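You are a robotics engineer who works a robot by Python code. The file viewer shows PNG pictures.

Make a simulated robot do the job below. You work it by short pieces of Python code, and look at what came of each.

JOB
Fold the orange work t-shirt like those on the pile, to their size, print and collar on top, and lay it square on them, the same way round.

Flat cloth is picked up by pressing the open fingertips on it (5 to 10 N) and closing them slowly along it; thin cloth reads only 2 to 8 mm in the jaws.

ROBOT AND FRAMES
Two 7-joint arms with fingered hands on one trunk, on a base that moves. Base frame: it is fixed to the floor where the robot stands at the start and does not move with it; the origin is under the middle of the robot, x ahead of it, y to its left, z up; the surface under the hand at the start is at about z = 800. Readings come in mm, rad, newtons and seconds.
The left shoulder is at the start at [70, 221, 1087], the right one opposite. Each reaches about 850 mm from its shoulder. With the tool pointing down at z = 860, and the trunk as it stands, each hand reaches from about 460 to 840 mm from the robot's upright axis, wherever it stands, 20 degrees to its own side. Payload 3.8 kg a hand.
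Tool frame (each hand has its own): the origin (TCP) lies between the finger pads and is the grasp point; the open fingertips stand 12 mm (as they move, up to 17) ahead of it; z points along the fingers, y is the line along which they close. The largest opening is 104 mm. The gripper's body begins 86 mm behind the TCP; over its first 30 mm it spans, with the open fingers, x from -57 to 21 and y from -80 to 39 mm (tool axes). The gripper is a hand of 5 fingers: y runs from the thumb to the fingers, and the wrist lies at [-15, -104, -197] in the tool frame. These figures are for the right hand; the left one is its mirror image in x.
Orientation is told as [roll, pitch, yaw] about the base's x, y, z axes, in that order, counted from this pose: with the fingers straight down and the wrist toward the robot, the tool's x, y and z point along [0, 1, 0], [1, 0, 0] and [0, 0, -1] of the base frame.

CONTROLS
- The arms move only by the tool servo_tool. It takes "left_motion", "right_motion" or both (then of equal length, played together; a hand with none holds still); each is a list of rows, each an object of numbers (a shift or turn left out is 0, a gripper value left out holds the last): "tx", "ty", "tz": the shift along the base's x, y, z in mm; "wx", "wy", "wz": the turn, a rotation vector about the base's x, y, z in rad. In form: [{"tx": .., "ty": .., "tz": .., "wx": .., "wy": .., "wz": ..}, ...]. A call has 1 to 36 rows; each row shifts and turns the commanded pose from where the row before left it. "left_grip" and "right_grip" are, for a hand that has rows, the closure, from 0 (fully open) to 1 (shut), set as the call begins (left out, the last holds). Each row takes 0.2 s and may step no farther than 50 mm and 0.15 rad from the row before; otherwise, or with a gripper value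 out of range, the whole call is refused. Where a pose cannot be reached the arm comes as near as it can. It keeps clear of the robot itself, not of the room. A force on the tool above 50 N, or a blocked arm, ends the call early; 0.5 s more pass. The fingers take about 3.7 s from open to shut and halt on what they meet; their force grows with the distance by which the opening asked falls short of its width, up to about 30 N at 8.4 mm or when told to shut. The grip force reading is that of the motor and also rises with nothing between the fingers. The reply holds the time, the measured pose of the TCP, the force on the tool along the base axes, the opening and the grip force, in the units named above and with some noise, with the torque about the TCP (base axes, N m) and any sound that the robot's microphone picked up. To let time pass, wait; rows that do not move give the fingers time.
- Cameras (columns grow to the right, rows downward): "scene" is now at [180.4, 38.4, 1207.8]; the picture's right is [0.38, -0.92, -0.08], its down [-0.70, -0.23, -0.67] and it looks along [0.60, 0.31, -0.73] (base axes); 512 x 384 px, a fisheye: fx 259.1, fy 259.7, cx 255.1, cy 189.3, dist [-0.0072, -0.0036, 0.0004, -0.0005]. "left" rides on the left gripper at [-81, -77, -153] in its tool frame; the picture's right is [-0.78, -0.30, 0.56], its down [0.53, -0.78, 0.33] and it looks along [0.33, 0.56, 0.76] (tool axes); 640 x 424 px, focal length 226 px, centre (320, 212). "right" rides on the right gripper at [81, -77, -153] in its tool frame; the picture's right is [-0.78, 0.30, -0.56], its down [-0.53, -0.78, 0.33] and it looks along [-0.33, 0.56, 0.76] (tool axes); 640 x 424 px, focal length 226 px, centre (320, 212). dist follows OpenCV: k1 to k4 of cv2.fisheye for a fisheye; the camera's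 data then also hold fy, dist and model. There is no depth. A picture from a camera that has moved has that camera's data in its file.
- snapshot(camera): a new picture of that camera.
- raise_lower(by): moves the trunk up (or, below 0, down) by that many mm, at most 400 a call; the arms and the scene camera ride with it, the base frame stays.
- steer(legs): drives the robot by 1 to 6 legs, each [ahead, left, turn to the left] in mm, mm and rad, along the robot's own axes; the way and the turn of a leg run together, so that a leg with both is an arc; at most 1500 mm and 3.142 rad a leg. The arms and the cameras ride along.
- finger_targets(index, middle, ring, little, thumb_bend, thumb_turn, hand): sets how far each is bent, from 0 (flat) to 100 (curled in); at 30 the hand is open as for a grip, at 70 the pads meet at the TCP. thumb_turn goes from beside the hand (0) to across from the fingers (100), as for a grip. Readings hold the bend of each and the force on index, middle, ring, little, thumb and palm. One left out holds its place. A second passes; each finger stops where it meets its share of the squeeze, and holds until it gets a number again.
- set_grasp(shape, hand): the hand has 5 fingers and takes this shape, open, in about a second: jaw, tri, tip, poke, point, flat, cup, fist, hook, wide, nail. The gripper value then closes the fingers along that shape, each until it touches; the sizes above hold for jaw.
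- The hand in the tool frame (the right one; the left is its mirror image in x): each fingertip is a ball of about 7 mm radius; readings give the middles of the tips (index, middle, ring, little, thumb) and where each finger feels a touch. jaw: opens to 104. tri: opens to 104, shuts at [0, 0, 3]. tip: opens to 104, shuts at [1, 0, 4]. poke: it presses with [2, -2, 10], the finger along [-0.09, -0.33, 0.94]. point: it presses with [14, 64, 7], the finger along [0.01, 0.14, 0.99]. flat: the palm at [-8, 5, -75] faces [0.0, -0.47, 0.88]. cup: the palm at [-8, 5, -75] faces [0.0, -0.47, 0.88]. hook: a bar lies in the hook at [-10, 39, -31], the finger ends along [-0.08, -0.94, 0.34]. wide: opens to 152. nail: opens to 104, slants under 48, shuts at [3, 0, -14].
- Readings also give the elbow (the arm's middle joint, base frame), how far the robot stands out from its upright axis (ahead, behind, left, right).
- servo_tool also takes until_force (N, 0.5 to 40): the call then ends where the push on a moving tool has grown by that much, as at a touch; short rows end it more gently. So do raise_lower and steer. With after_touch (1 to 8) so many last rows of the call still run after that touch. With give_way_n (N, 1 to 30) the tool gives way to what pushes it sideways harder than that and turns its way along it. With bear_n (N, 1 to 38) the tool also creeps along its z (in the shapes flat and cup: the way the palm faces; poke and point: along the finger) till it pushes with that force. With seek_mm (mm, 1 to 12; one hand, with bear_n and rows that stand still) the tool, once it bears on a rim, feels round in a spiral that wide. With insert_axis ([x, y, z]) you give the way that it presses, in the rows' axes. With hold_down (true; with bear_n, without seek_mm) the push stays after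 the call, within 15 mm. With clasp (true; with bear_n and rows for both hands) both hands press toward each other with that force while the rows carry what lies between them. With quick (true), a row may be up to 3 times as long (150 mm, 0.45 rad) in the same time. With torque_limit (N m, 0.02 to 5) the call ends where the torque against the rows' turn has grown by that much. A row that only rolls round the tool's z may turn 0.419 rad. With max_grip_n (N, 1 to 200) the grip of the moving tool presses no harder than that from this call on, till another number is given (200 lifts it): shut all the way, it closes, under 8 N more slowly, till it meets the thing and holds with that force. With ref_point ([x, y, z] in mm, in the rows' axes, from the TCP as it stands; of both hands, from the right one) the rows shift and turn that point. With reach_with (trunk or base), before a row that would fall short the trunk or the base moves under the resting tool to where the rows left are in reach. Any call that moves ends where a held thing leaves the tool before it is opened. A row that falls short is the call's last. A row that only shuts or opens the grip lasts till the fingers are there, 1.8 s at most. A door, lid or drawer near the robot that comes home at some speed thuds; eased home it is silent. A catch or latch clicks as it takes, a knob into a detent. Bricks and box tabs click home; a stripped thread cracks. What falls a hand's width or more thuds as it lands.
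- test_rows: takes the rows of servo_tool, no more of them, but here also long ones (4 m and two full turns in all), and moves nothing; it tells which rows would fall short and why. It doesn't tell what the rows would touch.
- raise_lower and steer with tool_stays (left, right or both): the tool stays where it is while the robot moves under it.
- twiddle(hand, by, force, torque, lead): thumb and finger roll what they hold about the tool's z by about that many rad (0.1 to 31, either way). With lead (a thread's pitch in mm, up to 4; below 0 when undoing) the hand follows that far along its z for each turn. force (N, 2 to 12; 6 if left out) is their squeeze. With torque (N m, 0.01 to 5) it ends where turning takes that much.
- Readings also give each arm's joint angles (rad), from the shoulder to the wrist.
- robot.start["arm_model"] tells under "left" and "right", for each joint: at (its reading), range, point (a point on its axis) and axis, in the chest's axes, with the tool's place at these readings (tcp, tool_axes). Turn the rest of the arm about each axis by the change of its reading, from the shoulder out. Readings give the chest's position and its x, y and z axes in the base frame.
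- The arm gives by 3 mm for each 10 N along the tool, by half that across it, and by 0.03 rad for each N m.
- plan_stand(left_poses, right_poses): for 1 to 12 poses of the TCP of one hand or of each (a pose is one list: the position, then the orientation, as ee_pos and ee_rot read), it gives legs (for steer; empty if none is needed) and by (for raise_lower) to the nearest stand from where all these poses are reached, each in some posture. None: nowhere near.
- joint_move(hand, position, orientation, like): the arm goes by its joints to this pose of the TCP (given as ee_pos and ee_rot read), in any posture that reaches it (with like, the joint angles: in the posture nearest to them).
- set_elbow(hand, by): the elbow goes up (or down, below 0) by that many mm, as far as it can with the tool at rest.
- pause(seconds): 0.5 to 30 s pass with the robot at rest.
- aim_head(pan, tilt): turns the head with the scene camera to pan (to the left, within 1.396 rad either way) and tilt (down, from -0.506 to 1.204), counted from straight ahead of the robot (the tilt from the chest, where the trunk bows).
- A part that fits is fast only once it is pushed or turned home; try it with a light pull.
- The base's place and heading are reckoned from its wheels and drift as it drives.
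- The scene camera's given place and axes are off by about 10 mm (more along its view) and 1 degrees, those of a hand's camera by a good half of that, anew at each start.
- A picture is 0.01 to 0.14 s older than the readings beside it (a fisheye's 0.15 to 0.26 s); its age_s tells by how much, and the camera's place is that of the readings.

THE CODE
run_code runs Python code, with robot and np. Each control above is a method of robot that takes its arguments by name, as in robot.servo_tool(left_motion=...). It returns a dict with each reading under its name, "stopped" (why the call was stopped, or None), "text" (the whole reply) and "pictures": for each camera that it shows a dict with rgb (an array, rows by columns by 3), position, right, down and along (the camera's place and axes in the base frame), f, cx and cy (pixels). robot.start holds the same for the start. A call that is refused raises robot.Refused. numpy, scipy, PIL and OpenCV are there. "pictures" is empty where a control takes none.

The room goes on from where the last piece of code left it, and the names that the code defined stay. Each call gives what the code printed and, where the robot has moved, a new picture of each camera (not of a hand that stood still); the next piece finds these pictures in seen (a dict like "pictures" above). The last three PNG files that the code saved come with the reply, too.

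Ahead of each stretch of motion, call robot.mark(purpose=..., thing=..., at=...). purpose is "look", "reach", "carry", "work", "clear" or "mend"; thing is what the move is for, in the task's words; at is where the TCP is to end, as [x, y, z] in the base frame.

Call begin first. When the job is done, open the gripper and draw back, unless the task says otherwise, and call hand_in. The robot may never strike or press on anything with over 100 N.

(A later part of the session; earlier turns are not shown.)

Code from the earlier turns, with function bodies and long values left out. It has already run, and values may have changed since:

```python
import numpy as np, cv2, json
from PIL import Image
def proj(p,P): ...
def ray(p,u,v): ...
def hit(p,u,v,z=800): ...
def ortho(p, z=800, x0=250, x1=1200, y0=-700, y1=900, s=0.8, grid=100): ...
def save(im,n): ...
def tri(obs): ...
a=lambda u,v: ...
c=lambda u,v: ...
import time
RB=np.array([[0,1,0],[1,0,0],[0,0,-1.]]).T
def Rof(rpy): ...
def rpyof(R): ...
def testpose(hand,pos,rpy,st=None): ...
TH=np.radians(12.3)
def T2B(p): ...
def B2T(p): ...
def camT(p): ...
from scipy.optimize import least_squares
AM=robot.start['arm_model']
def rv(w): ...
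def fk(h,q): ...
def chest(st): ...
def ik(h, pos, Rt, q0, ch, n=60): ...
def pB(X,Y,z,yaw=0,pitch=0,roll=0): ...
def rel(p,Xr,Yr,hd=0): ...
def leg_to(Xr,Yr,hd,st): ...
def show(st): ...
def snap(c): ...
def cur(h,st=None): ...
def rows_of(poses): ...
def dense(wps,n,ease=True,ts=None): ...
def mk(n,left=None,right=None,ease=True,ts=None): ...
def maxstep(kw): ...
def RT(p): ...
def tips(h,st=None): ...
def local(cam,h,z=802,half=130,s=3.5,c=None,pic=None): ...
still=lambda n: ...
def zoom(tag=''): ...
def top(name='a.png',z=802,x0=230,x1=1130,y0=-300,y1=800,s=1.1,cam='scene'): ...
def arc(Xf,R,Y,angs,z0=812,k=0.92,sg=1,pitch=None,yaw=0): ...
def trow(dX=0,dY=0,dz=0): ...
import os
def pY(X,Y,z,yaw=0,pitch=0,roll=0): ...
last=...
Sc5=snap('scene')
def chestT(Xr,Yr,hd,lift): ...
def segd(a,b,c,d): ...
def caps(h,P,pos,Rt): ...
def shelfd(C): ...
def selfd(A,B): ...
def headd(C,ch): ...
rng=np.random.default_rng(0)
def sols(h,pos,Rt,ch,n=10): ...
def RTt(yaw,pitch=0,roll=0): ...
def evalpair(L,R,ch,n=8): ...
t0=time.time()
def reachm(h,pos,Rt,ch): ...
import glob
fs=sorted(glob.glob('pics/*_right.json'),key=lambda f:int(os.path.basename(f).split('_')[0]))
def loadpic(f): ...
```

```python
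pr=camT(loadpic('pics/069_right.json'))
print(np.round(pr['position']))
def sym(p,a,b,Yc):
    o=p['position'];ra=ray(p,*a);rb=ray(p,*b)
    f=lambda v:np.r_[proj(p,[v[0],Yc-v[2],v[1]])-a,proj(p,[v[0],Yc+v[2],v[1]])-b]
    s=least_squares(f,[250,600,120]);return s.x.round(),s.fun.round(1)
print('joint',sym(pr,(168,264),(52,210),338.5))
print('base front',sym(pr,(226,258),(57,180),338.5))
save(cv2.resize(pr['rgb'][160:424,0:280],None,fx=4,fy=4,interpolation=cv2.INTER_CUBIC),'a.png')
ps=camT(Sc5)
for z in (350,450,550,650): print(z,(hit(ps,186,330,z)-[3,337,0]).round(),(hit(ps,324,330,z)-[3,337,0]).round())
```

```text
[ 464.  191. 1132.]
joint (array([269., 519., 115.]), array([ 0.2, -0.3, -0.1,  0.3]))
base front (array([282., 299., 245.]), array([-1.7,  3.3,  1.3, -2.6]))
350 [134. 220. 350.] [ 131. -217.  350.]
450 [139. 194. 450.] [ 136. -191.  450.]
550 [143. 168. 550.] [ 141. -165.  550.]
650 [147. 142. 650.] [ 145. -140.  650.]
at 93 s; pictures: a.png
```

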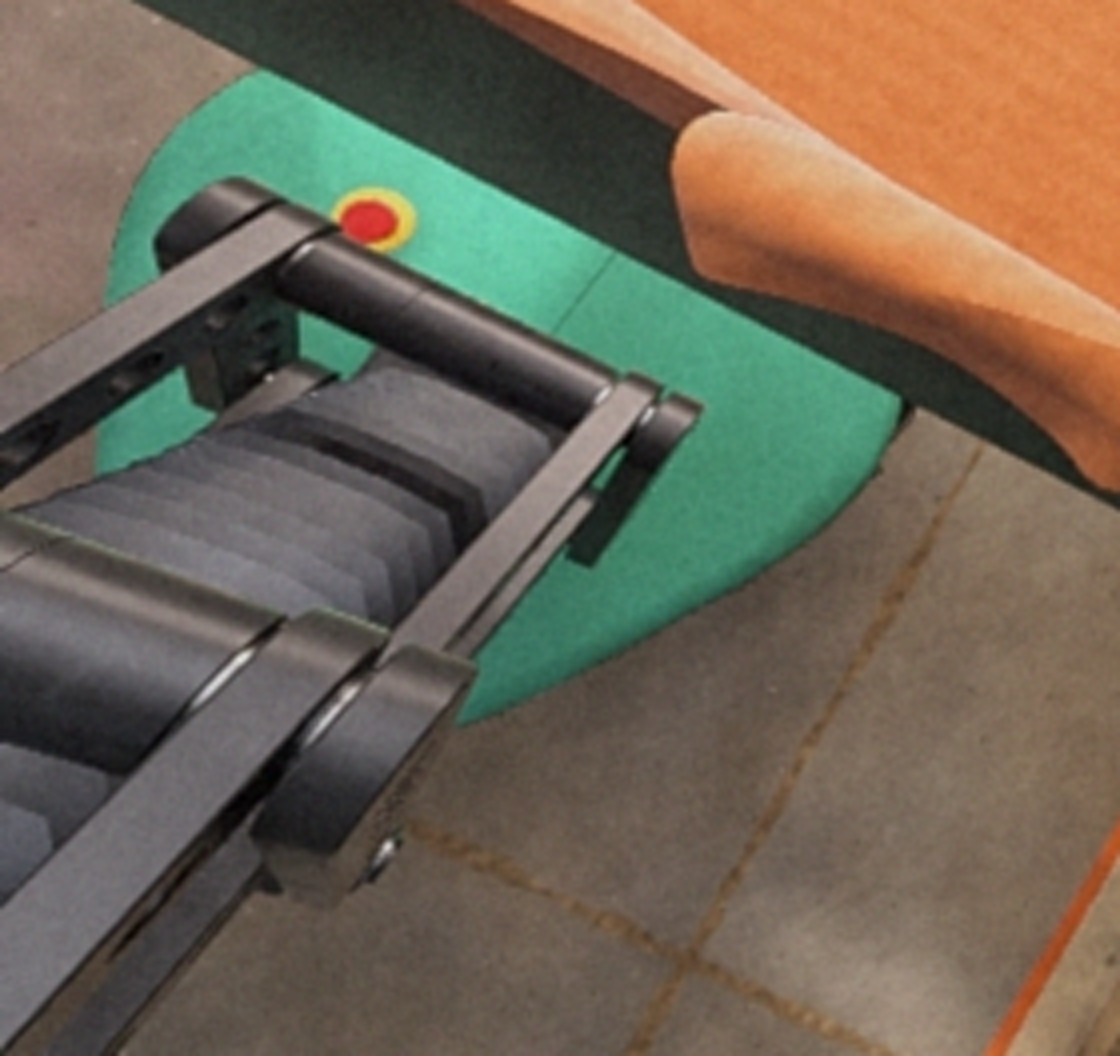

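```python
def margin(h,q):
    lo,hi=AM[h]['range'].T;return np.minimum(q-lo,hi-q).min()
def bestsol(h,pos,Rt,ch,n=14):
    S=sols(h,pos,Rt,ch,n)
    if not S: return None
    q,P,C=max(S,key=lambda s:margin(h,s[0]));return round(margin(h,q),2),q.round(2).tolist(),P[3].round().tolist()
for lift in (0,140):
  for st in [(150,0,.6),(150,-60,.8),(150,60,.6),(100,60,.45)]:
    ch=chestT(*st,lift);print(lift,st)
    for y in (1.05,1.57): print('  L',y,bestsol('left',[495,15,815],RTt(y),ch))
    print('  R',bestsol('right',[712,15,815],RTt(1.57),ch))
for st in [(170,340,.3),(150,300,.5)]:
    ch=chestT(*st,0);print(st)
    for y in (-1.57,1.05,1.57): print('  L',y,bestsol('left',[490,640,812],RTt(y),ch))
    for y in (1.05,1.57): print('  R',y,bestsol('right',[712,640,815],RTt(y),ch))
```

```text
0 (150, 0, 0.6)
  L 1.05 None
  L 1.57 None
  R (np.float64(0.6), [1.62, 1.48, -1.63, 1.91, 1.91, -0.84, -0.73], [539.0, -351.0, 1079.0])
0 (150, -60, 0.8)
  L 1.05 (np.float64(0.04), [1.58, -0.35, -1.71, 1.72, 0.88, -1.96, 2.25], [310.0, 238.0, 1032.0])
  L 1.57 None
  R (np.float64(0.52), [1.41, 1.66, -1.46, 2.0, 1.86, -0.76, -0.62], [569.0, -367.0, 1092.0])
0 (150, 60, 0.6)
  L 1.05 None
  L 1.57 None
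  R (np.float64(0.59), [0.06, 0.99, 0.3, 1.93, 1.52, -1.41, -0.8], [475.0, -286.0, 934.0])
0 (100, 60, 0.45)
  L 1.05 None
  L 1.57 None
  R (np.float64(0.86), [1.51, 1.25, -1.46, 1.59, 2.01, -1.0, -0.97], [479.0, -300.0, 1061.0])
140 (150, 0, 0.6)
  L 1.05 (np.float64(0.07), [0.29, -0.33, -1.25, 1.37, -0.54, -1.81, 1.59], [174.0, 136.0, 981.0])
  L 1.57 None
  R (np.float64(1.01), [0.78, 1.14, -1.13, 1.51, 1.81, -0.73, -0.95], [527.0, -319.0, 1138.0])
140 (150, -60, 0.8)
  L 1.05 (np.float64(0.15), [0.83, -0.25, -1.69, 1.41, 0.19, -1.79, 1.9], [214.0, 179.0, 1039.0])
  L 1.57 None
  R (np.float64(0.9), [0.78, 1.32, -1.24, 1.61, 1.86, -0.56, -0.82], [575.0, -335.0, 1170.0])
140 (150, 60, 0.6)
  L 1.05 None
  L 1.57 None
  R (np.float64(0.98), [0.36, 1.19, -0.66, 1.54, 1.79, -0.84, -1.07], [495.0, -293.0, 1127.0])
140 (100, 60, 0.45)
  L 1.05 None
  L 1.57 None
  R (np.float64(0.96), [0.8, 0.85, -0.89, 1.12, 1.72, -1.05, -1.21], [448.0, -244.0, 1096.0])
(170, 340, 0.3)
  L -1.57 (np.float64(0.51), [1.24, 1.23, -1.21, 2.0, 1.96, -1.26, -1.25], [197.0, 858.0, 1036.0])
  L 1.05 None
  L 1.57 (np.float64(0.15), [2.35, 0.53, -2.39, 2.27, 1.45, -1.51, 2.85], [353.0, 765.0, 1212.0])
  R 1.05 (np.float64(0.51), [1.46, 0.11, -1.34, 1.19, 1.01, -1.01, 0.34], [569.0, 230.0, 1005.0])
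  R 1.57 (np.float64(0.44), [1.48, 0.04, -1.28, 0.93, 1.46, -1.03, -0.51], [565.0, 249.0, 1012.0])
(150, 300, 0.5)
  L -1.57 (np.float64(0.47), [1.2, 0.81, -1.04, 1.66, 1.82, -1.53, -1.33], [180.0, 789.0, 982.0])
  L 1.05 (np.float64(0.21), [0.26, -0.19, -0.35, 2.21, -0.66, -1.8, 0.55], [174.0, 489.0, 807.0])
  L 1.57 (np.float64(0.1), [1.72, 0.61, -1.76, 2.02, 1.04, -1.91, 2.46], [258.0, 775.0, 1070.0])
  R 1.05 (np.float64(0.68), [1.47, 0.28, -1.33, 1.2, 1.01, -1.0, 0.4], [584.0, 225.0, 1010.0])
  R 1.57 (np.float64(0.61), [1.45, 0.21, -1.18, 0.97, 1.39, -1.04, -0.46], [577.0, 242.0, 1005.0])
at 93 s; pictures: none, as the robot has not moved
```

```python
def flipq(q):
    q=np.array(q,float);q[4]+=-np.pi if q[4]>0 else np.pi;q[5]=-q[5];q[6]+=-np.pi if q[6]>0 else np.pi;return q
def solsF(h,pos,Rt,ch,n=14):
    out=[]
    for i in range(n):
        q0=np.array([rng.uniform(0,2),rng.uniform(0,1.8),rng.uniform(-1.8,.3),rng.uniform(.8,2),rng.uniform(-2.6,-1),1.2,rng.uniform(-2.5,.5)])
        q,ep,er,P=ik(h,pos,Rt,q0,ch,50)
        if ep<2 and er<.02 and q[5]>0: out.append((q,P,caps(h,P,np.array(pos,float),Rt)))
    return out
def bestF(h,pos,Rt,ch,n=14):
    S=solsF(h,pos,Rt,ch,n)
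    if not S: return None
    q,P,C=max(S,key=lambda s:margin(h,s[0]));return float(round(margin(h,q),2)),q.round(2).tolist(),P[3].round().tolist(),round(headd(C,ch))
for lift in (0,140):
  for st in [(150,0,.6),(150,60,.6),(100,60,.45),(120,20,.3),(120,60,.15)]:
    ch=chestT(*st,lift);print(lift,st)
    for y,p in ((1.3,0),(1.57,0),(1.57,-.5)): print('  L',y,p,bestF('left',[495,15,815 if p==0 else 840],RTt(y,p),ch))
for lift in (0,140):
  for st in [(170,340,.3),(170,400,.3)]:
    ch=chestT(*st,lift);print(lift,st)
    print('  L hem',bestF('left',[490,640,812],RTt(1.57),ch));print('  L top',bestF('left',[490,330,1110],RTt(1.57,-.2),ch))
ch=chestT(190,-45,-.4,140)
for y in (-1.57,-1.2,-.8): print('touch',y,bestF('left',[455,-367,1165],RTt(y),ch))
ch=chestT(190,-45,-.4,0)
for y,p in ((0,0),(-.3,0),(-.3,.25)): print('end',y,p,bestF('left',[755,-367,880],RTt(y,p),ch))
```

```text
0 (150, 0, 0.6)
  L 1.3 0 None
  L 1.57 0 None
  L 1.57 -0.5 None
0 (150, 60, 0.6)
  L 1.3 0 None
  L 1.57 0 None
  L 1.57 -0.5 None
0 (100, 60, 0.45)
  L 1.3 0 None
  L 1.57 0 None
  L 1.57 -0.5 None
0 (120, 20, 0.3)
  L 1.3 0 (0.13, [1.88, -0.27, -1.85, 1.59, -1.67, 1.88, -0.31], [412.0, 230.0, 1110.0], 95)
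  L 1.57 0 (0.09, [1.87, -0.32, -1.86, 1.46, -1.52, 1.91, -0.13], [411.0, 218.0, 1107.0], 88)
  L 1.57 -0.5 None
0 (120, 60, 0.15)
  L 1.3 0 (0.14, [1.94, -0.26, -1.9, 1.57, -1.54, 1.84, -0.21], [439.0, 228.0, 1125.0], 90)
  L 1.57 0 (0.11, [1.92, -0.29, -1.9, 1.44, -1.41, 1.87, -0.04], [438.0, 220.0, 1117.0], 87)
  L 1.57 -0.5 None
140 (150, 0, 0.6)
  L 1.3 0 (0.03, [0.83, -0.37, -1.67, 1.22, -2.82, 1.96, -0.88], [271.0, 190.0, 1050.0], 201)
  L 1.57 0 None
  L 1.57 -0.5 None
140 (150, 60, 0.6)
  L 1.3 0 None
  L 1.57 0 None
  L 1.57 -0.5 None
140 (100, 60, 0.45)
  L 1.3 0 None
  L 1.57 0 None
  L 1.57 -0.5 None
140 (120, 20, 0.3)
  L 1.3 0 (0.13, [1.2, -0.27, -1.87, 1.22, -2.23, 1.84, -0.53], [345.0, 211.0, 1118.0], 184)
  L 1.57 0 (0.08, [1.11, -0.32, -1.76, 1.06, -2.24, 1.93, -0.41], [335.0, 192.0, 1103.0], 182)
  L 1.57 -0.5 None
140 (120, 60, 0.15)
  L 1.3 0 (0.13, [1.27, -0.28, -1.93, 1.19, -2.06, 1.81, -0.41], [378.0, 215.0, 1134.0], 176)
  L 1.57 0 (0.09, [1.16, -0.31, -1.79, 1.02, -2.11, 1.91, -0.29], [365.0, 202.0, 1112.0], 180)
  L 1.57 -0.5 None
0 (170, 340, 0.3)
  L hem (0.11, [1.89, 0.78, -1.95, 2.27, -1.95, 1.89, -0.39], [331.0, 816.0, 1103.0], 175)
  L top None
0 (170, 400, 0.3)
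  L hem (0.29, [2.21, 0.41, -2.21, 2.22, -1.62, 1.61, -0.17], [390.0, 797.0, 1190.0], 148)
  L top None
140 (170, 340, 0.3)
  L hem (0.33, [1.4, 0.63, -2.02, 1.87, -2.25, 1.67, -0.43], [316.0, 775.0, 1171.0], 301)
  L top None
140 (170, 400, 0.3)
  L hem (0.38, [1.52, 0.4, -2.16, 1.84, -2.06, 1.63, -0.26], [366.0, 786.0, 1193.0], 261)
  L top None
touch -1.57 (0.28, [1.73, 0.11, -1.31, 1.67, -1.7, 1.23, -2.72], [570.0, 39.0, 1275.0], 130)
touch -1.2 (0.5, [1.96, 0.1, -1.5, 1.72, -1.73, 1.2, -2.22], [554.0, 40.0, 1337.0], 104)
touch -0.8 (0.4, [2.01, -0.01, -1.51, 1.69, -1.82, 1.42, -1.79], [537.0, 14.0, 1348.0], 84)
end 0 0 (0.32, [1.78, -0.08, -1.61, 0.97, -2.2, 1.47, -1.64], [583.0, -30.0, 1088.0], 141)
end -0.3 0 (0.44, [1.73, 0.04, -1.53, 1.13, -2.24, 1.35, -1.89], [601.0, 2.0, 1076.0], 170)
end -0.3 0.25 (0.3, [1.8, -0.1, -1.58, 0.76, -1.88, 1.35, -2.15], [580.0, -34.0, 1095.0], 135)
at 93 s; pictures: none, as the robot has not moved
```

```python
for lift in (140,285):
  for st in [(150,0,.6),(120,20,.3),(120,-40,.45),(100,-60,.3),(150,-60,.6),(60,0,.3)]:
    ch=chestT(*st,lift);print(lift,st)
    for y in (.6,.8): print('  L',y,bestsol('left',[492,12,815],RTt(y),ch))
    for y in (1.57,2.2): print('  R',y,bestsol('right',[716,12,815],RTt(y),ch))
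```

```text
140 (150, 0, 0.6)
  L 0.6 (np.float64(0.29), [0.5, -0.12, -1.44, 1.59, -0.22, -1.67, 1.42], [186.0, 216.0, 982.0])
  L 0.8 (np.float64(0.21), [0.7, -0.18, -1.59, 1.5, 0.01, -1.8, 1.76], [231.0, 225.0, 1012.0])
  R 1.57 (np.float64(1.02), [0.67, 1.12, -0.98, 1.49, 1.75, -0.79, -0.96], [521.0, -319.0, 1126.0])
  R 2.2 (np.float64(0.75), [0.89, 0.92, -1.09, 1.15, 1.91, -1.26, -1.64], [546.0, -260.0, 1116.0])
140 (120, 20, 0.3)
  L 0.6 (np.float64(0.35), [1.18, -0.04, -1.88, 1.59, 0.54, -1.65, 2.11], [338.0, 276.0, 1105.0])
  L 0.8 (np.float64(0.27), [1.18, -0.11, -1.87, 1.5, 0.63, -1.73, 2.26], [340.0, 256.0, 1106.0])
  R 1.57 (np.float64(0.94), [0.95, 0.57, -1.0, 0.98, 1.62, -1.07, -1.18], [452.0, -251.0, 1088.0])
  R 2.2 None
140 (120, -40, 0.45)
  L 0.6 (np.float64(0.38), [0.38, -0.02, -1.17, 1.65, -0.33, -1.63, 1.27], [156.0, 185.0, 967.0])
  L 0.8 (np.float64(0.33), [1.17, -0.05, -1.86, 1.57, 0.55, -1.67, 2.13], [296.0, 244.0, 1103.0])
  R 1.57 (np.float64(1.08), [0.99, 0.73, -1.19, 1.11, 1.75, -0.9, -1.04], [492.0, -298.0, 1107.0])
  R 2.2 (np.float64(0.42), [1.03, 0.27, -0.5, 0.46, 1.2, -1.54, -1.86], [493.0, -177.0, 1101.0])
140 (100, -60, 0.3)
  L 0.6 (np.float64(0.5), [1.34, 0.15, -1.98, 1.72, 0.62, -1.5, 2.14], [320.0, 256.0, 1146.0])
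  L 0.8 (np.float64(0.42), [1.35, 0.08, -1.98, 1.64, 0.72, -1.59, 2.29], [326.0, 237.0, 1146.0])
  R 1.57 (np.float64(0.55), [0.98, 0.15, -0.5, 0.58, 1.11, -1.2, -1.29], [435.0, -218.0, 1084.0])
  R 2.2 None
140 (150, -60, 0.6)
  L 0.6 (np.float64(0.41), [1.05, 0.03, -1.81, 1.71, 0.33, -1.6, 1.84], [257.0, 257.0, 1074.0])
  L 0.8 (np.float64(0.29), [0.4, -0.06, -1.28, 1.64, -0.33, -1.72, 1.41], [160.0, 159.0, 969.0])
  R 1.57 (np.float64(1.09), [0.67, 0.92, -0.86, 1.42, 1.54, -0.88, -0.83], [525.0, -337.0, 1091.0])
  R 2.2 (np.float64(0.78), [1.13, 0.8, -1.44, 1.04, 2.09, -1.15, -1.63], [567.0, -273.0, 1136.0])
140 (60, 0, 0.3)
  L 0.6 (np.float64(0.39), [1.04, -0.01, -1.65, 1.43, 0.37, -1.6, 1.84], [259.0, 258.0, 1075.0])
  L 0.8 (np.float64(0.31), [1.02, -0.09, -1.63, 1.33, 0.39, -1.7, 1.98], [261.0, 236.0, 1074.0])
  R 1.57 None
  R 2.2 None
285 (150, 0, 0.6)
  L 0.6 (np.float64(0.15), [0.49, -0.25, -1.71, 0.93, -0.03, -1.18, 1.72], [188.0, 172.0, 1160.0])
  L 0.8 (np.float64(0.06), [0.37, -0.34, -1.52, 0.79, -0.2, -1.25, 1.77], [179.0, 135.0, 1156.0])
  R 1.57 (np.float64(0.48), [0.54, 0.47, -0.63, 0.51, 1.6, -0.91, -1.57], [472.0, -190.0, 1191.0])
  R 2.2 None
285 (120, 20, 0.3)
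  L 0.6 (np.float64(0.22), [0.48, -0.18, -1.51, 0.89, -0.07, -1.25, 1.78], [208.0, 193.0, 1157.0])
  L 0.8 (np.float64(0.11), [0.56, -0.29, -1.65, 0.73, 0.12, -1.31, 1.99], [226.0, 167.0, 1177.0])
  R 1.57 None
  R 2.2 None
285 (120, -40, 0.45)
  L 0.6 (np.float64(0.29), [0.54, -0.11, -1.6, 0.97, 0.01, -1.17, 1.72], [186.0, 169.0, 1162.0])
  L 0.8 (np.float64(0.19), [0.46, -0.21, -1.45, 0.85, -0.11, -1.25, 1.79], [181.0, 136.0, 1157.0])
  R 1.57 None
  R 2.2 None
285 (100, -60, 0.3)
  L 0.6 (np.float64(0.43), [0.63, 0.02, -1.64, 1.04, 0.12, -1.19, 1.82], [207.0, 181.0, 1173.0])
  L 0.8 (np.float64(0.34), [0.57, -0.06, -1.52, 0.93, 0.07, -1.29, 1.89], [202.0, 153.0, 1166.0])
  R 1.57 None
  R 2.2 None
285 (150, -60, 0.6)
  L 0.6 (np.float64(0.32), [0.45, -0.08, -1.56, 1.08, -0.1, -1.15, 1.6], [163.0, 154.0, 1146.0])
  L 0.8 (np.float64(0.24), [0.43, -0.16, -1.52, 0.98, -0.12, -1.25, 1.74], [170.0, 130.0, 1148.0])
  R 1.57 None
  R 2.2 None
285 (60, 0, 0.3)
  L 0.6 (np.float64(0.04), [0.65, -0.36, -1.66, 0.48, 0.2, -1.02, 1.77], [182.0, 133.0, 1197.0])
  L 0.8 None
  R 1.57 None
  R 2.2 None
at 93 s; pictures: none, as the robot has not moved
```

```python
robot.mark(purpose="reach",thing="hem corners of the t-shirt",at=pY(488,627,812)[:3])
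last=robot.steer(legs=[leg_to(170,330,.35,last)]);show(last)
Lw=[pY(540,700,905,-.7),pY(488,628,868,-1.57)];Rw=[pY(730,540,925,.95),pY(714,634,874,1.45)]
kw=mk(18,left=Lw,right=Rw);print(maxstep(kw))
fut=dict(left_motion=rows_of([cur('left')]+Lw+[pY(488,628,811,-1.57),pY(488,480,980,-1.57,.1),pY(490,330,1105,-1.57,.1)]),right_motion=rows_of([cur('right')]+Rw+[pY(714,634,816,1.45),pY(714,485,985,1.5,-.15),pY(716,330,1110,1.57,-.3)]))
t=robot.test_rows(**fut)['text'].split('\n');print(t[:2])
if t[0].startswith('every'):
    last=robot.servo_tool(**kw,left_grip=.69,right_grip=.69);show(last)
    save(local('left','left',z=804),'a.png');save(local('right','right',z=810),'b.png')
```

```text
t 95.3 stopped None
left T [634.9 814.6 915.3] rpyT [ 0.002 -0.154  0.338] F [-0.1, 0.1, 0.4] w 42.3 gf 0.1 ff [0.0, 0.0, 0.0, 0.0, 0.0, 0.1] q [0.787, 0.894, -0.305, 1.916, 0.737, -1.368, 0.469] elb [212. 816. 947.]
right T [745.4 376.8 950.7] rpyT [ 0.004 -0.148  0.34 ] F [-0.2, 0.2, 0.0] w 42.6 gf 0.1 ff [0.0, 0.1, 0.0, 0.1, 0.1, 0.0] q [0.96, 0.531, -0.504, 2.093, 0.449, -1.752, 0.672] elb [539.  82. 918.]
base [169.4 329.    0. ] 0.328 chest [ 199.  342. 1098.] [ 0.835  0.51  -0.207] [-174.0, 282.0] [660.0, 370.0, 520.0, 430.0]
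{'left_motion': (np.float64(18.5), np.float64(0.142)), 'right_motion': (np.float64(20.6), np.float64(0.085))}
['every row is in reach', 'left fingertips at the last pose, as now bent (base frame): [[409.0, 399.0, 1098.0], [425.0, 403.0, 1098.0], [442.0, 406.0, 1102.0], [456.0, 406.0, 1114.0], [402.0, 456.0, 1105.0]]']
t 99.3 stopped None
left T [489.2 628.2 867.8] rpyT [ 0.    -0.004 -1.571] F [0.0, 0.2, -0.1] w 30.9 gf 0.0 ff [0.0, 0.1, 0.0, 0.0, 0.0, 0.0] q [0.744, 0.871, -0.4, 2.025, 1.719, -1.737, -1.038] elb [211. 808. 934.]
right T [714.9 634.4 873.4] rpyT [0.    0.004 1.447] F [-0.2, 0.0, -0.1] w 31.8 gf 0.0 ff [0.0, 0.0, 0.1, 0.0, 0.0, 0.0] q [1.311, -0.014, -0.805, 1.101, 0.963, -1.321, -0.335] elb [556. 258. 977.]
base [169.7 329.1   0. ] 0.328 chest [ 200.  342. 1098.] [ 0.835  0.51  -0.208] [-174.0, 282.0] [680.0, 370.0, 520.0, 300.0]
at 99 s; pictures: scene, right, left, a.png, b.png
```

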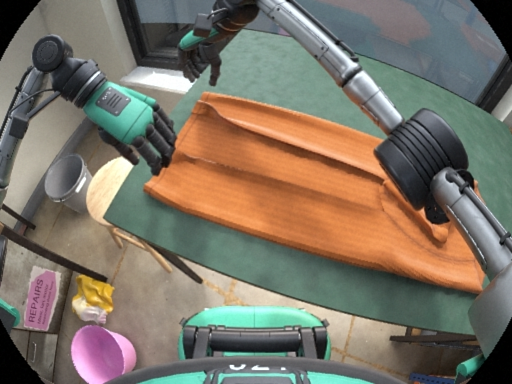

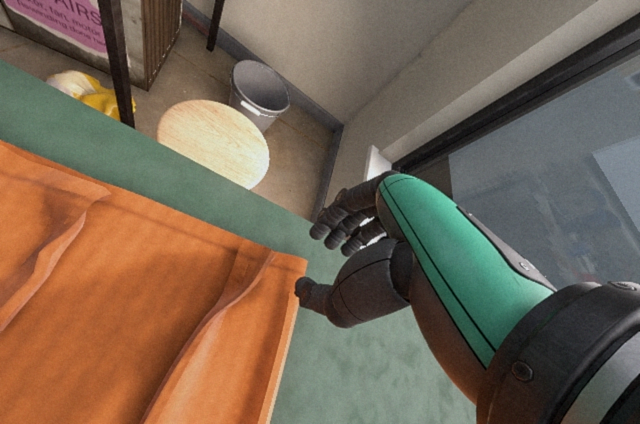

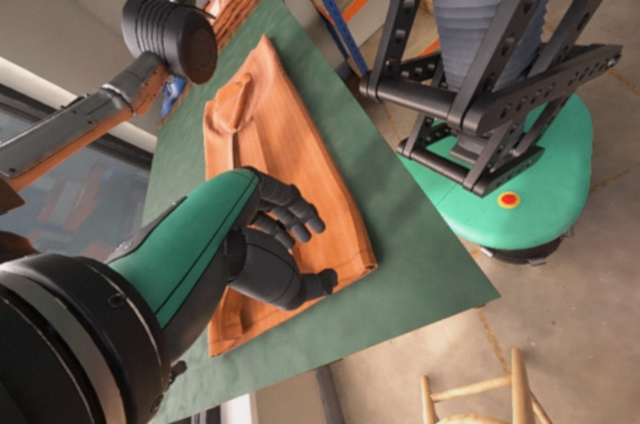

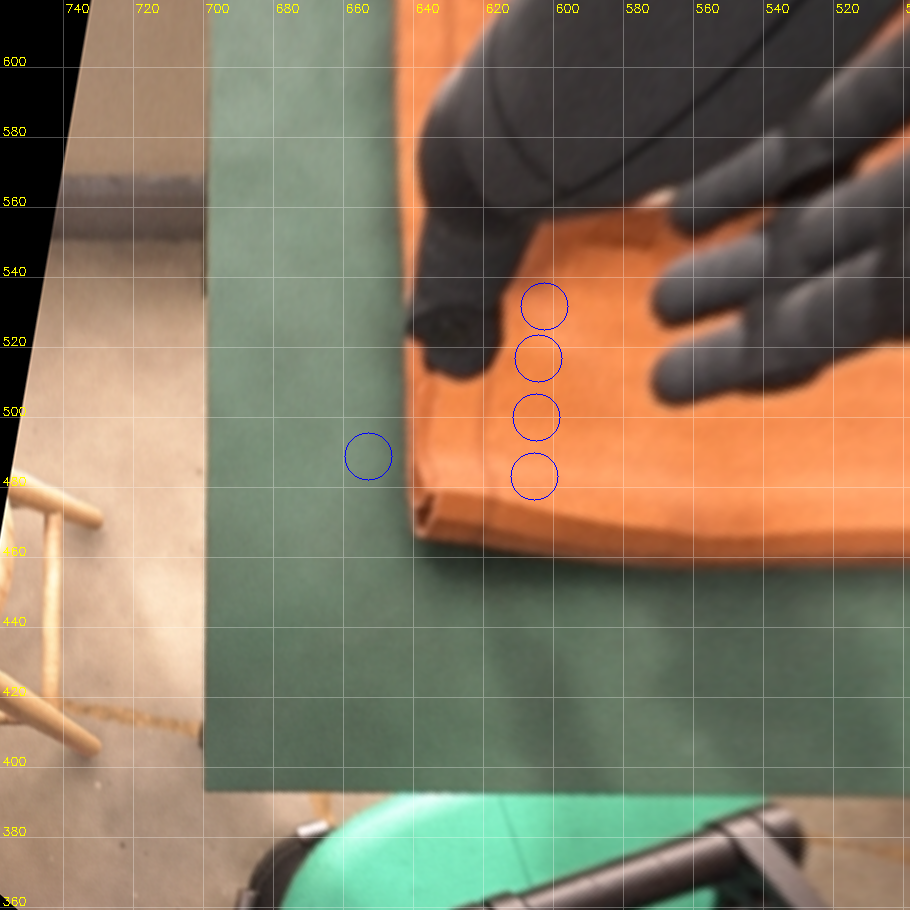

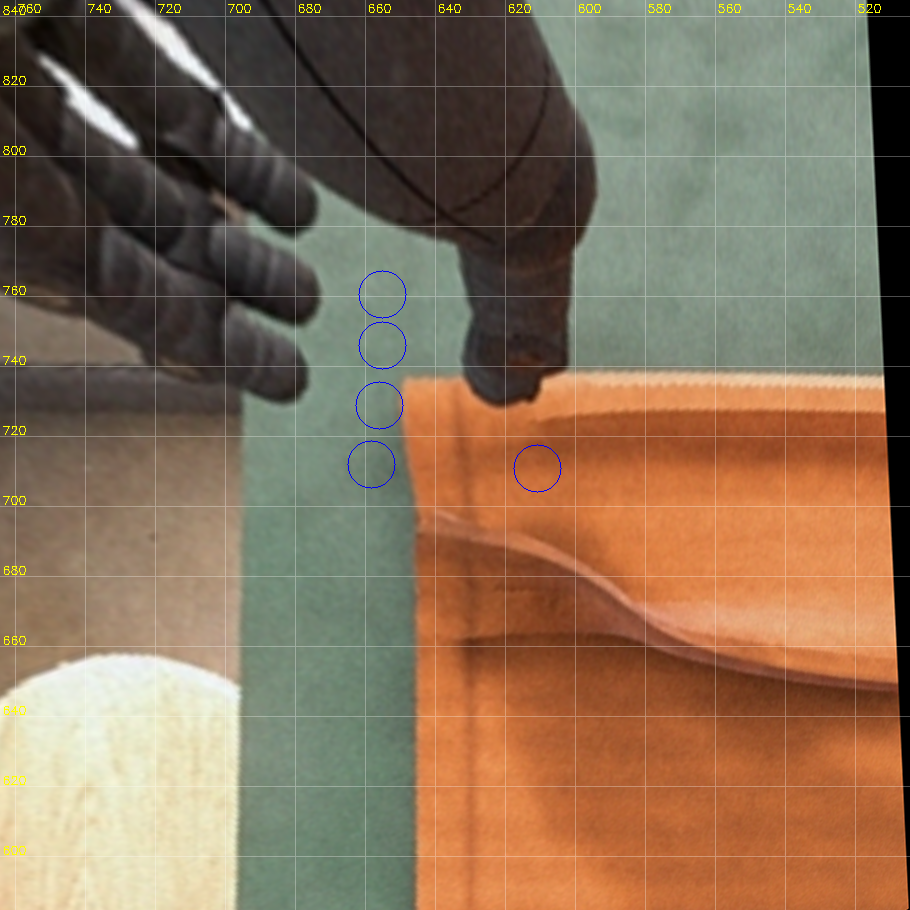

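```python
Lt=snap('left');pl=camT(Lt)
save(cv2.resize(Lt['rgb'][0:260,320:640],None,fx=4,fy=4,interpolation=cv2.INTER_CUBIC),'a.png')
x,y,hh=last['robot x, y, heading'];o=B2T([x,y,0]);Rr=Rof([0,0,hh-TH])
def symr(p,a,b):
    f=lambda v:np.r_[proj(p,o+Rr@[v[0],-v[2],v[1]])-a,proj(p,o+Rr@[v[0],v[2],v[1]])-b]
    s=least_squares(f,[120,700,130]);v=s.x;return v.round(),s.fun.round(1),(o+Rr@[v[0],-v[2],v[1]]).round()
print('upper',symr(pl,(361,85),(468,128)))
print('lower',symr(pl,(398,148),(476,194)))
```

```text
upper (array([164., 703., 120.]), array([-1.2,  3.7,  0.8, -2.5]), array([364., 269., 703.]))
lower (array([159., 459., 120.]), array([-1.2,  2.3,  0.9, -1.8]), array([358., 267., 459.]))
at 99 s; pictures: a.png
```

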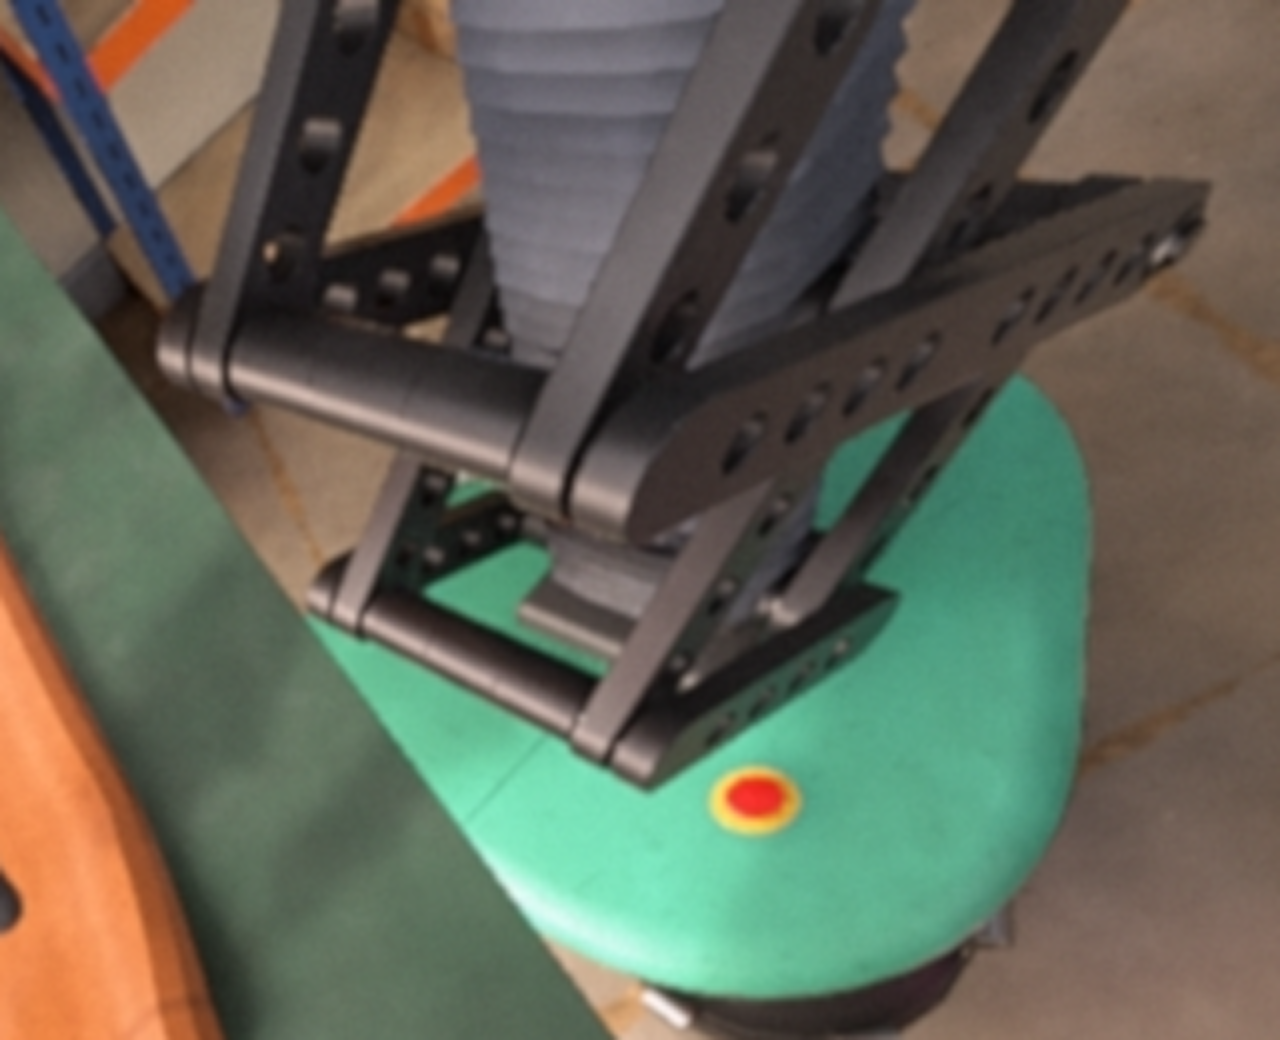

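```python
kw=mk(7,left=[pY(488,616,845,-1.57),pY(488,615,817,-1.57)],right=[pY(711,622,850,1.5),pY(711,621,823,1.5)])
last=robot.servo_tool(**kw)
last=robot.servo_tool(left_motion=still(6),right_motion=still(6),bear_n=7);show(last)
if min(last['left_ft_force'][2],last['right_ft_force'][2])<5:
    last=robot.servo_tool(left_motion=still(4),right_motion=still(4),bear_n=7);show(last)
zoom('0')
last=robot.servo_tool(left_motion=still(1)+[trow(0,-1.8)]*6+still(1),right_motion=still(1)+[trow(0,-1.8)]*6+still(1),bear_n=7,left_grip=1,right_grip=1);show(last);zoom();top(z=806)
```

```text
t 103.4 stopped None
left T [487.5 615.1 812. ] rpyT [ 0.     0.007 -1.569] F [0.2, 0.8, 6.4] w 32.7 gf 0.1 ff [0.0, 0.0, 0.0, 0.0, 0.0, 0.1] q [0.641, 0.859, -0.457, 2.021, 1.609, -1.641, -1.107] elb [197. 799. 919.]
right T [710.6 621.5 817.5] rpyT [-0.003 -0.01   1.503] F [0.3, -0.7, 7.5] w 32.7 gf 0.0 ff [0.1, 0.0, 0.0, 0.0, 0.0, 0.0] q [1.199, 0.028, -0.819, 1.126, 0.972, -1.246, -0.442] elb [547. 242. 947.]
base [169.7 329.    0. ] 0.328 chest [ 199.  341. 1098.] [ 0.835  0.51  -0.206] [-174.0, 282.0] [670.0, 370.0, 510.0, 300.0]
t 107.1 stopped None
left T [488.  604.7 813.3] rpyT [ 0.     0.009 -1.569] F [-0.5, 1.6, 6.8] w 0.0 gf 30.1 ff [0.0, 0.0, 0.0, 0.1, 0.0, 0.0] q [0.649, 0.841, -0.475, 2.039, 1.595, -1.639, -1.077] elb [201. 797. 916.]
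right T [709.3 610.9 818.9] rpyT [-0.002 -0.01   1.503] F [-0.6, 0.5, 7.0] w 0.0 gf 30.1 ff [0.0, 0.1, 0.1, 0.1, 0.1, 0.0] q [1.18, 0.063, -0.812, 1.182, 0.977, -1.264, -0.431] elb [548. 232. 942.]
base [169.6 329.    0. ] 0.328 chest [ 199.  342. 1098.] [ 0.835  0.51  -0.206] [-174.0, 282.0] [660.0, 370.0, 510.0, 300.0]
at 108 s; pictures: scene, right, left, z0.png, z.png, a.png
```

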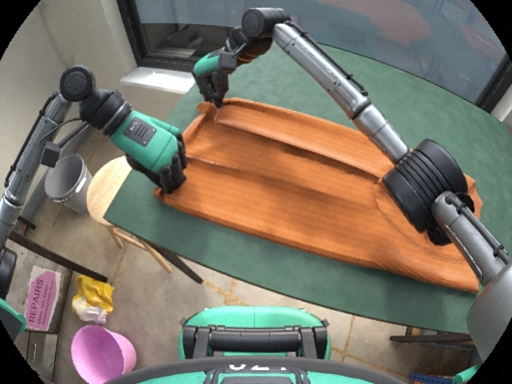

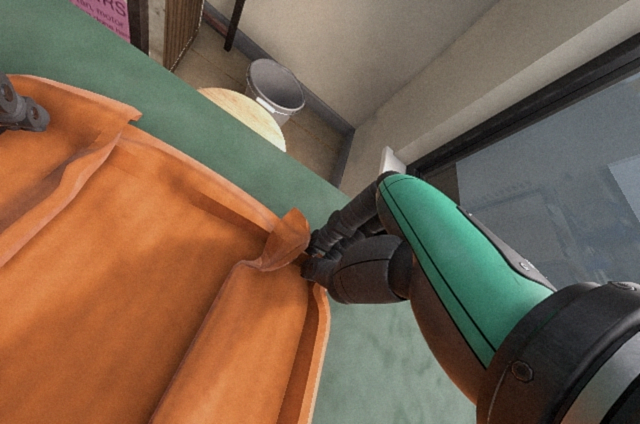

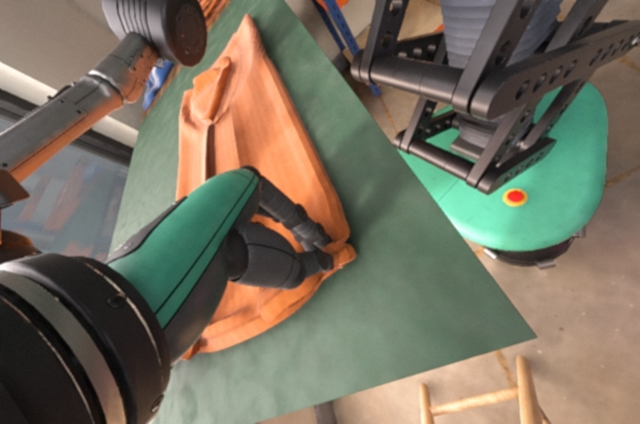

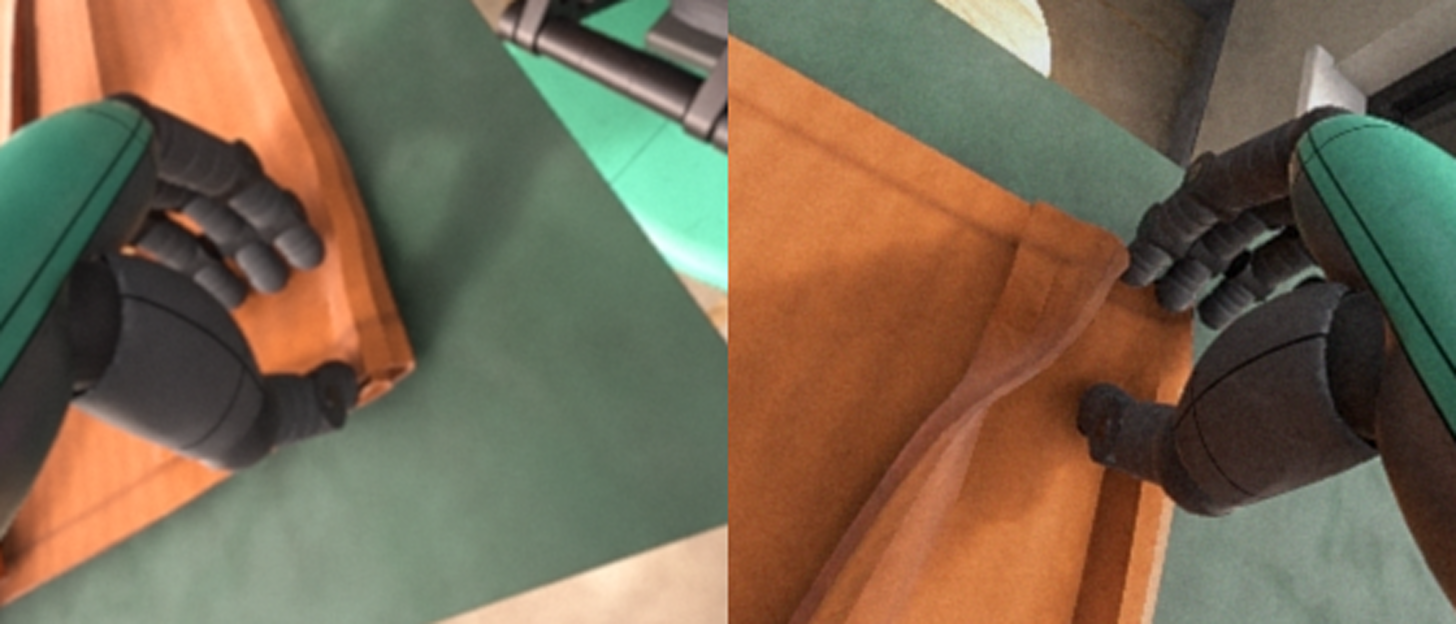

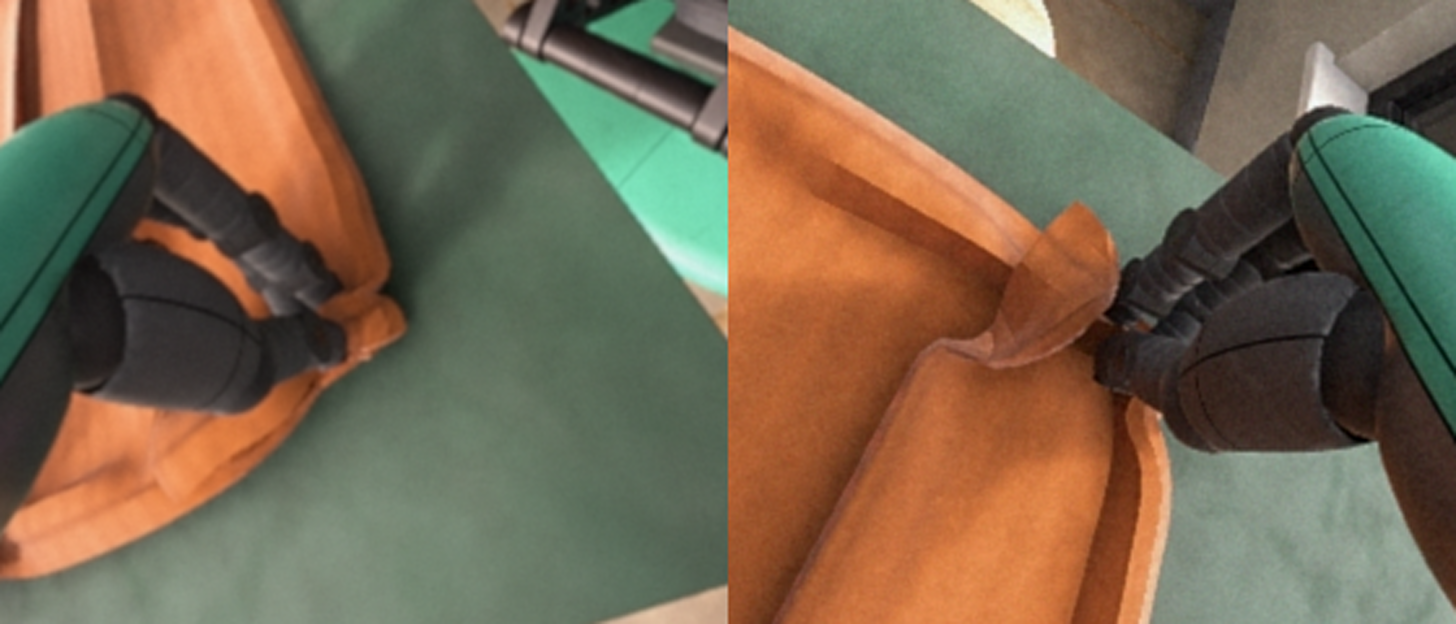

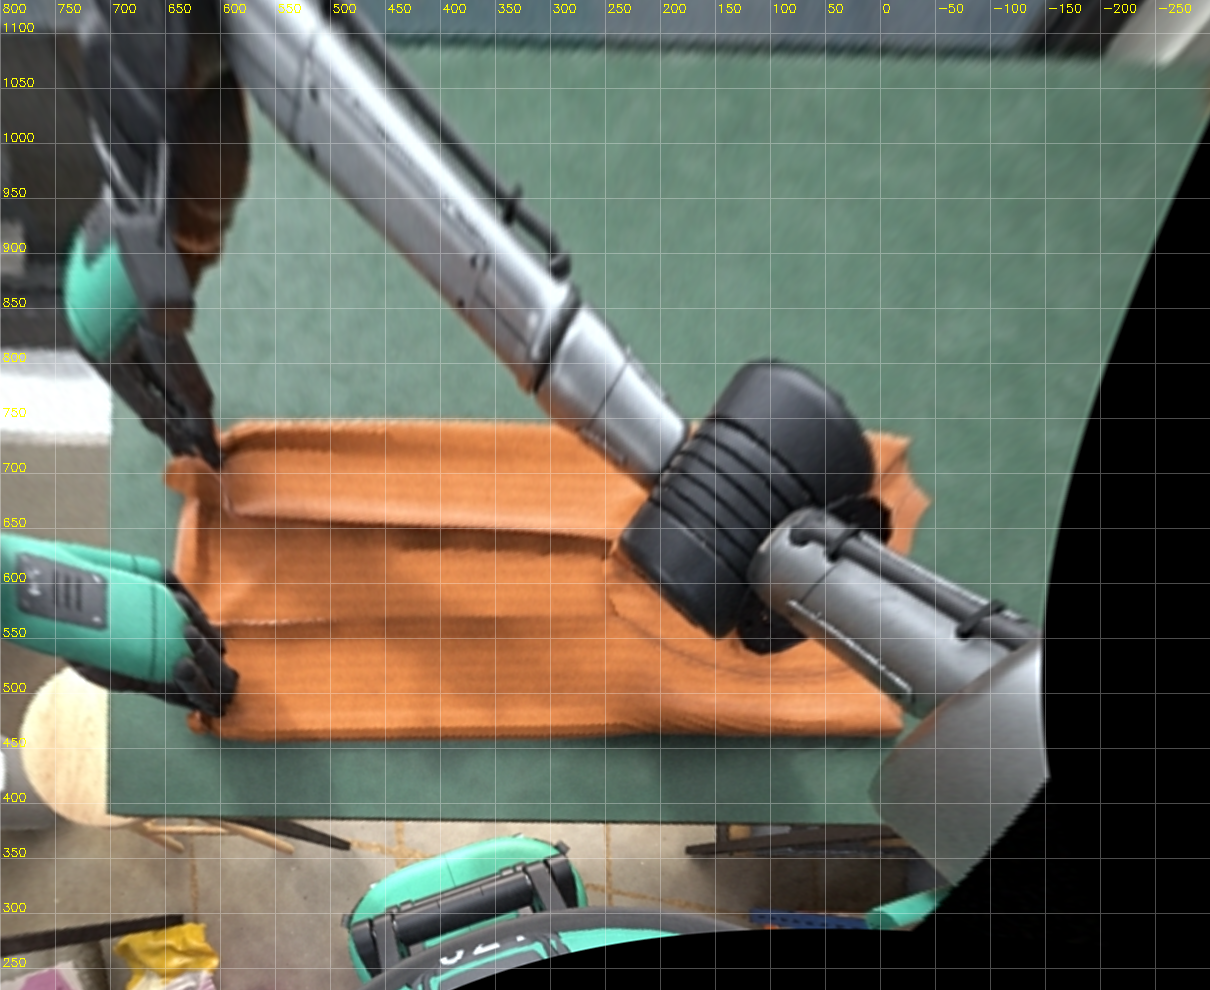

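```python
robot.mark(purpose="work",thing="hem of the t-shirt, folded up to the collar",at=pY(490,28,840)[:3])
kw=mk(9,left=[pY(488,585,850,-1.57),pY(488,520,915,-1.57,.05)],right=[pY(710,591,856,1.5),pY(710,525,921,1.52,-.1)]);print(maxstep(kw))
last=robot.servo_tool(**kw);show(last);zoom()
```

```text
{'left_motion': (np.float64(23.2), np.float64(0.013)), 'right_motion': (np.float64(23.4), np.float64(0.027))}
t 110.5 stopped None
left T [487.7 519.3 912.4] rpyT [ 0.     0.042 -1.569] F [0.4, 0.2, -0.1] w 0.0 gf 30.7 ff [0.0, 0.0, 0.1, 0.0, 0.1, 0.0] q [0.988, 0.684, -0.628, 2.173, 1.651, -1.71, -0.649] elb [282. 785. 938.]
right T [711.5 524.4 916.1] rpyT [ 0.005 -0.092  1.516] F [0.0, -0.2, 0.0] w 0.0 gf 30.5 ff [0.0, 0.1, 0.0, 0.0, 0.0, 0.0] q [1.169, 0.319, -0.663, 1.555, 1.155, -1.44, -0.367] elb [565. 156. 947.]
base [169.7 329.    0. ] 0.328 chest [ 200.  342. 1098.] [ 0.835  0.51  -0.208] [-174.0, 282.0] [640.0, 370.0, 470.0, 370.0]
at 111 s; pictures: scene, right, left, z.png
```

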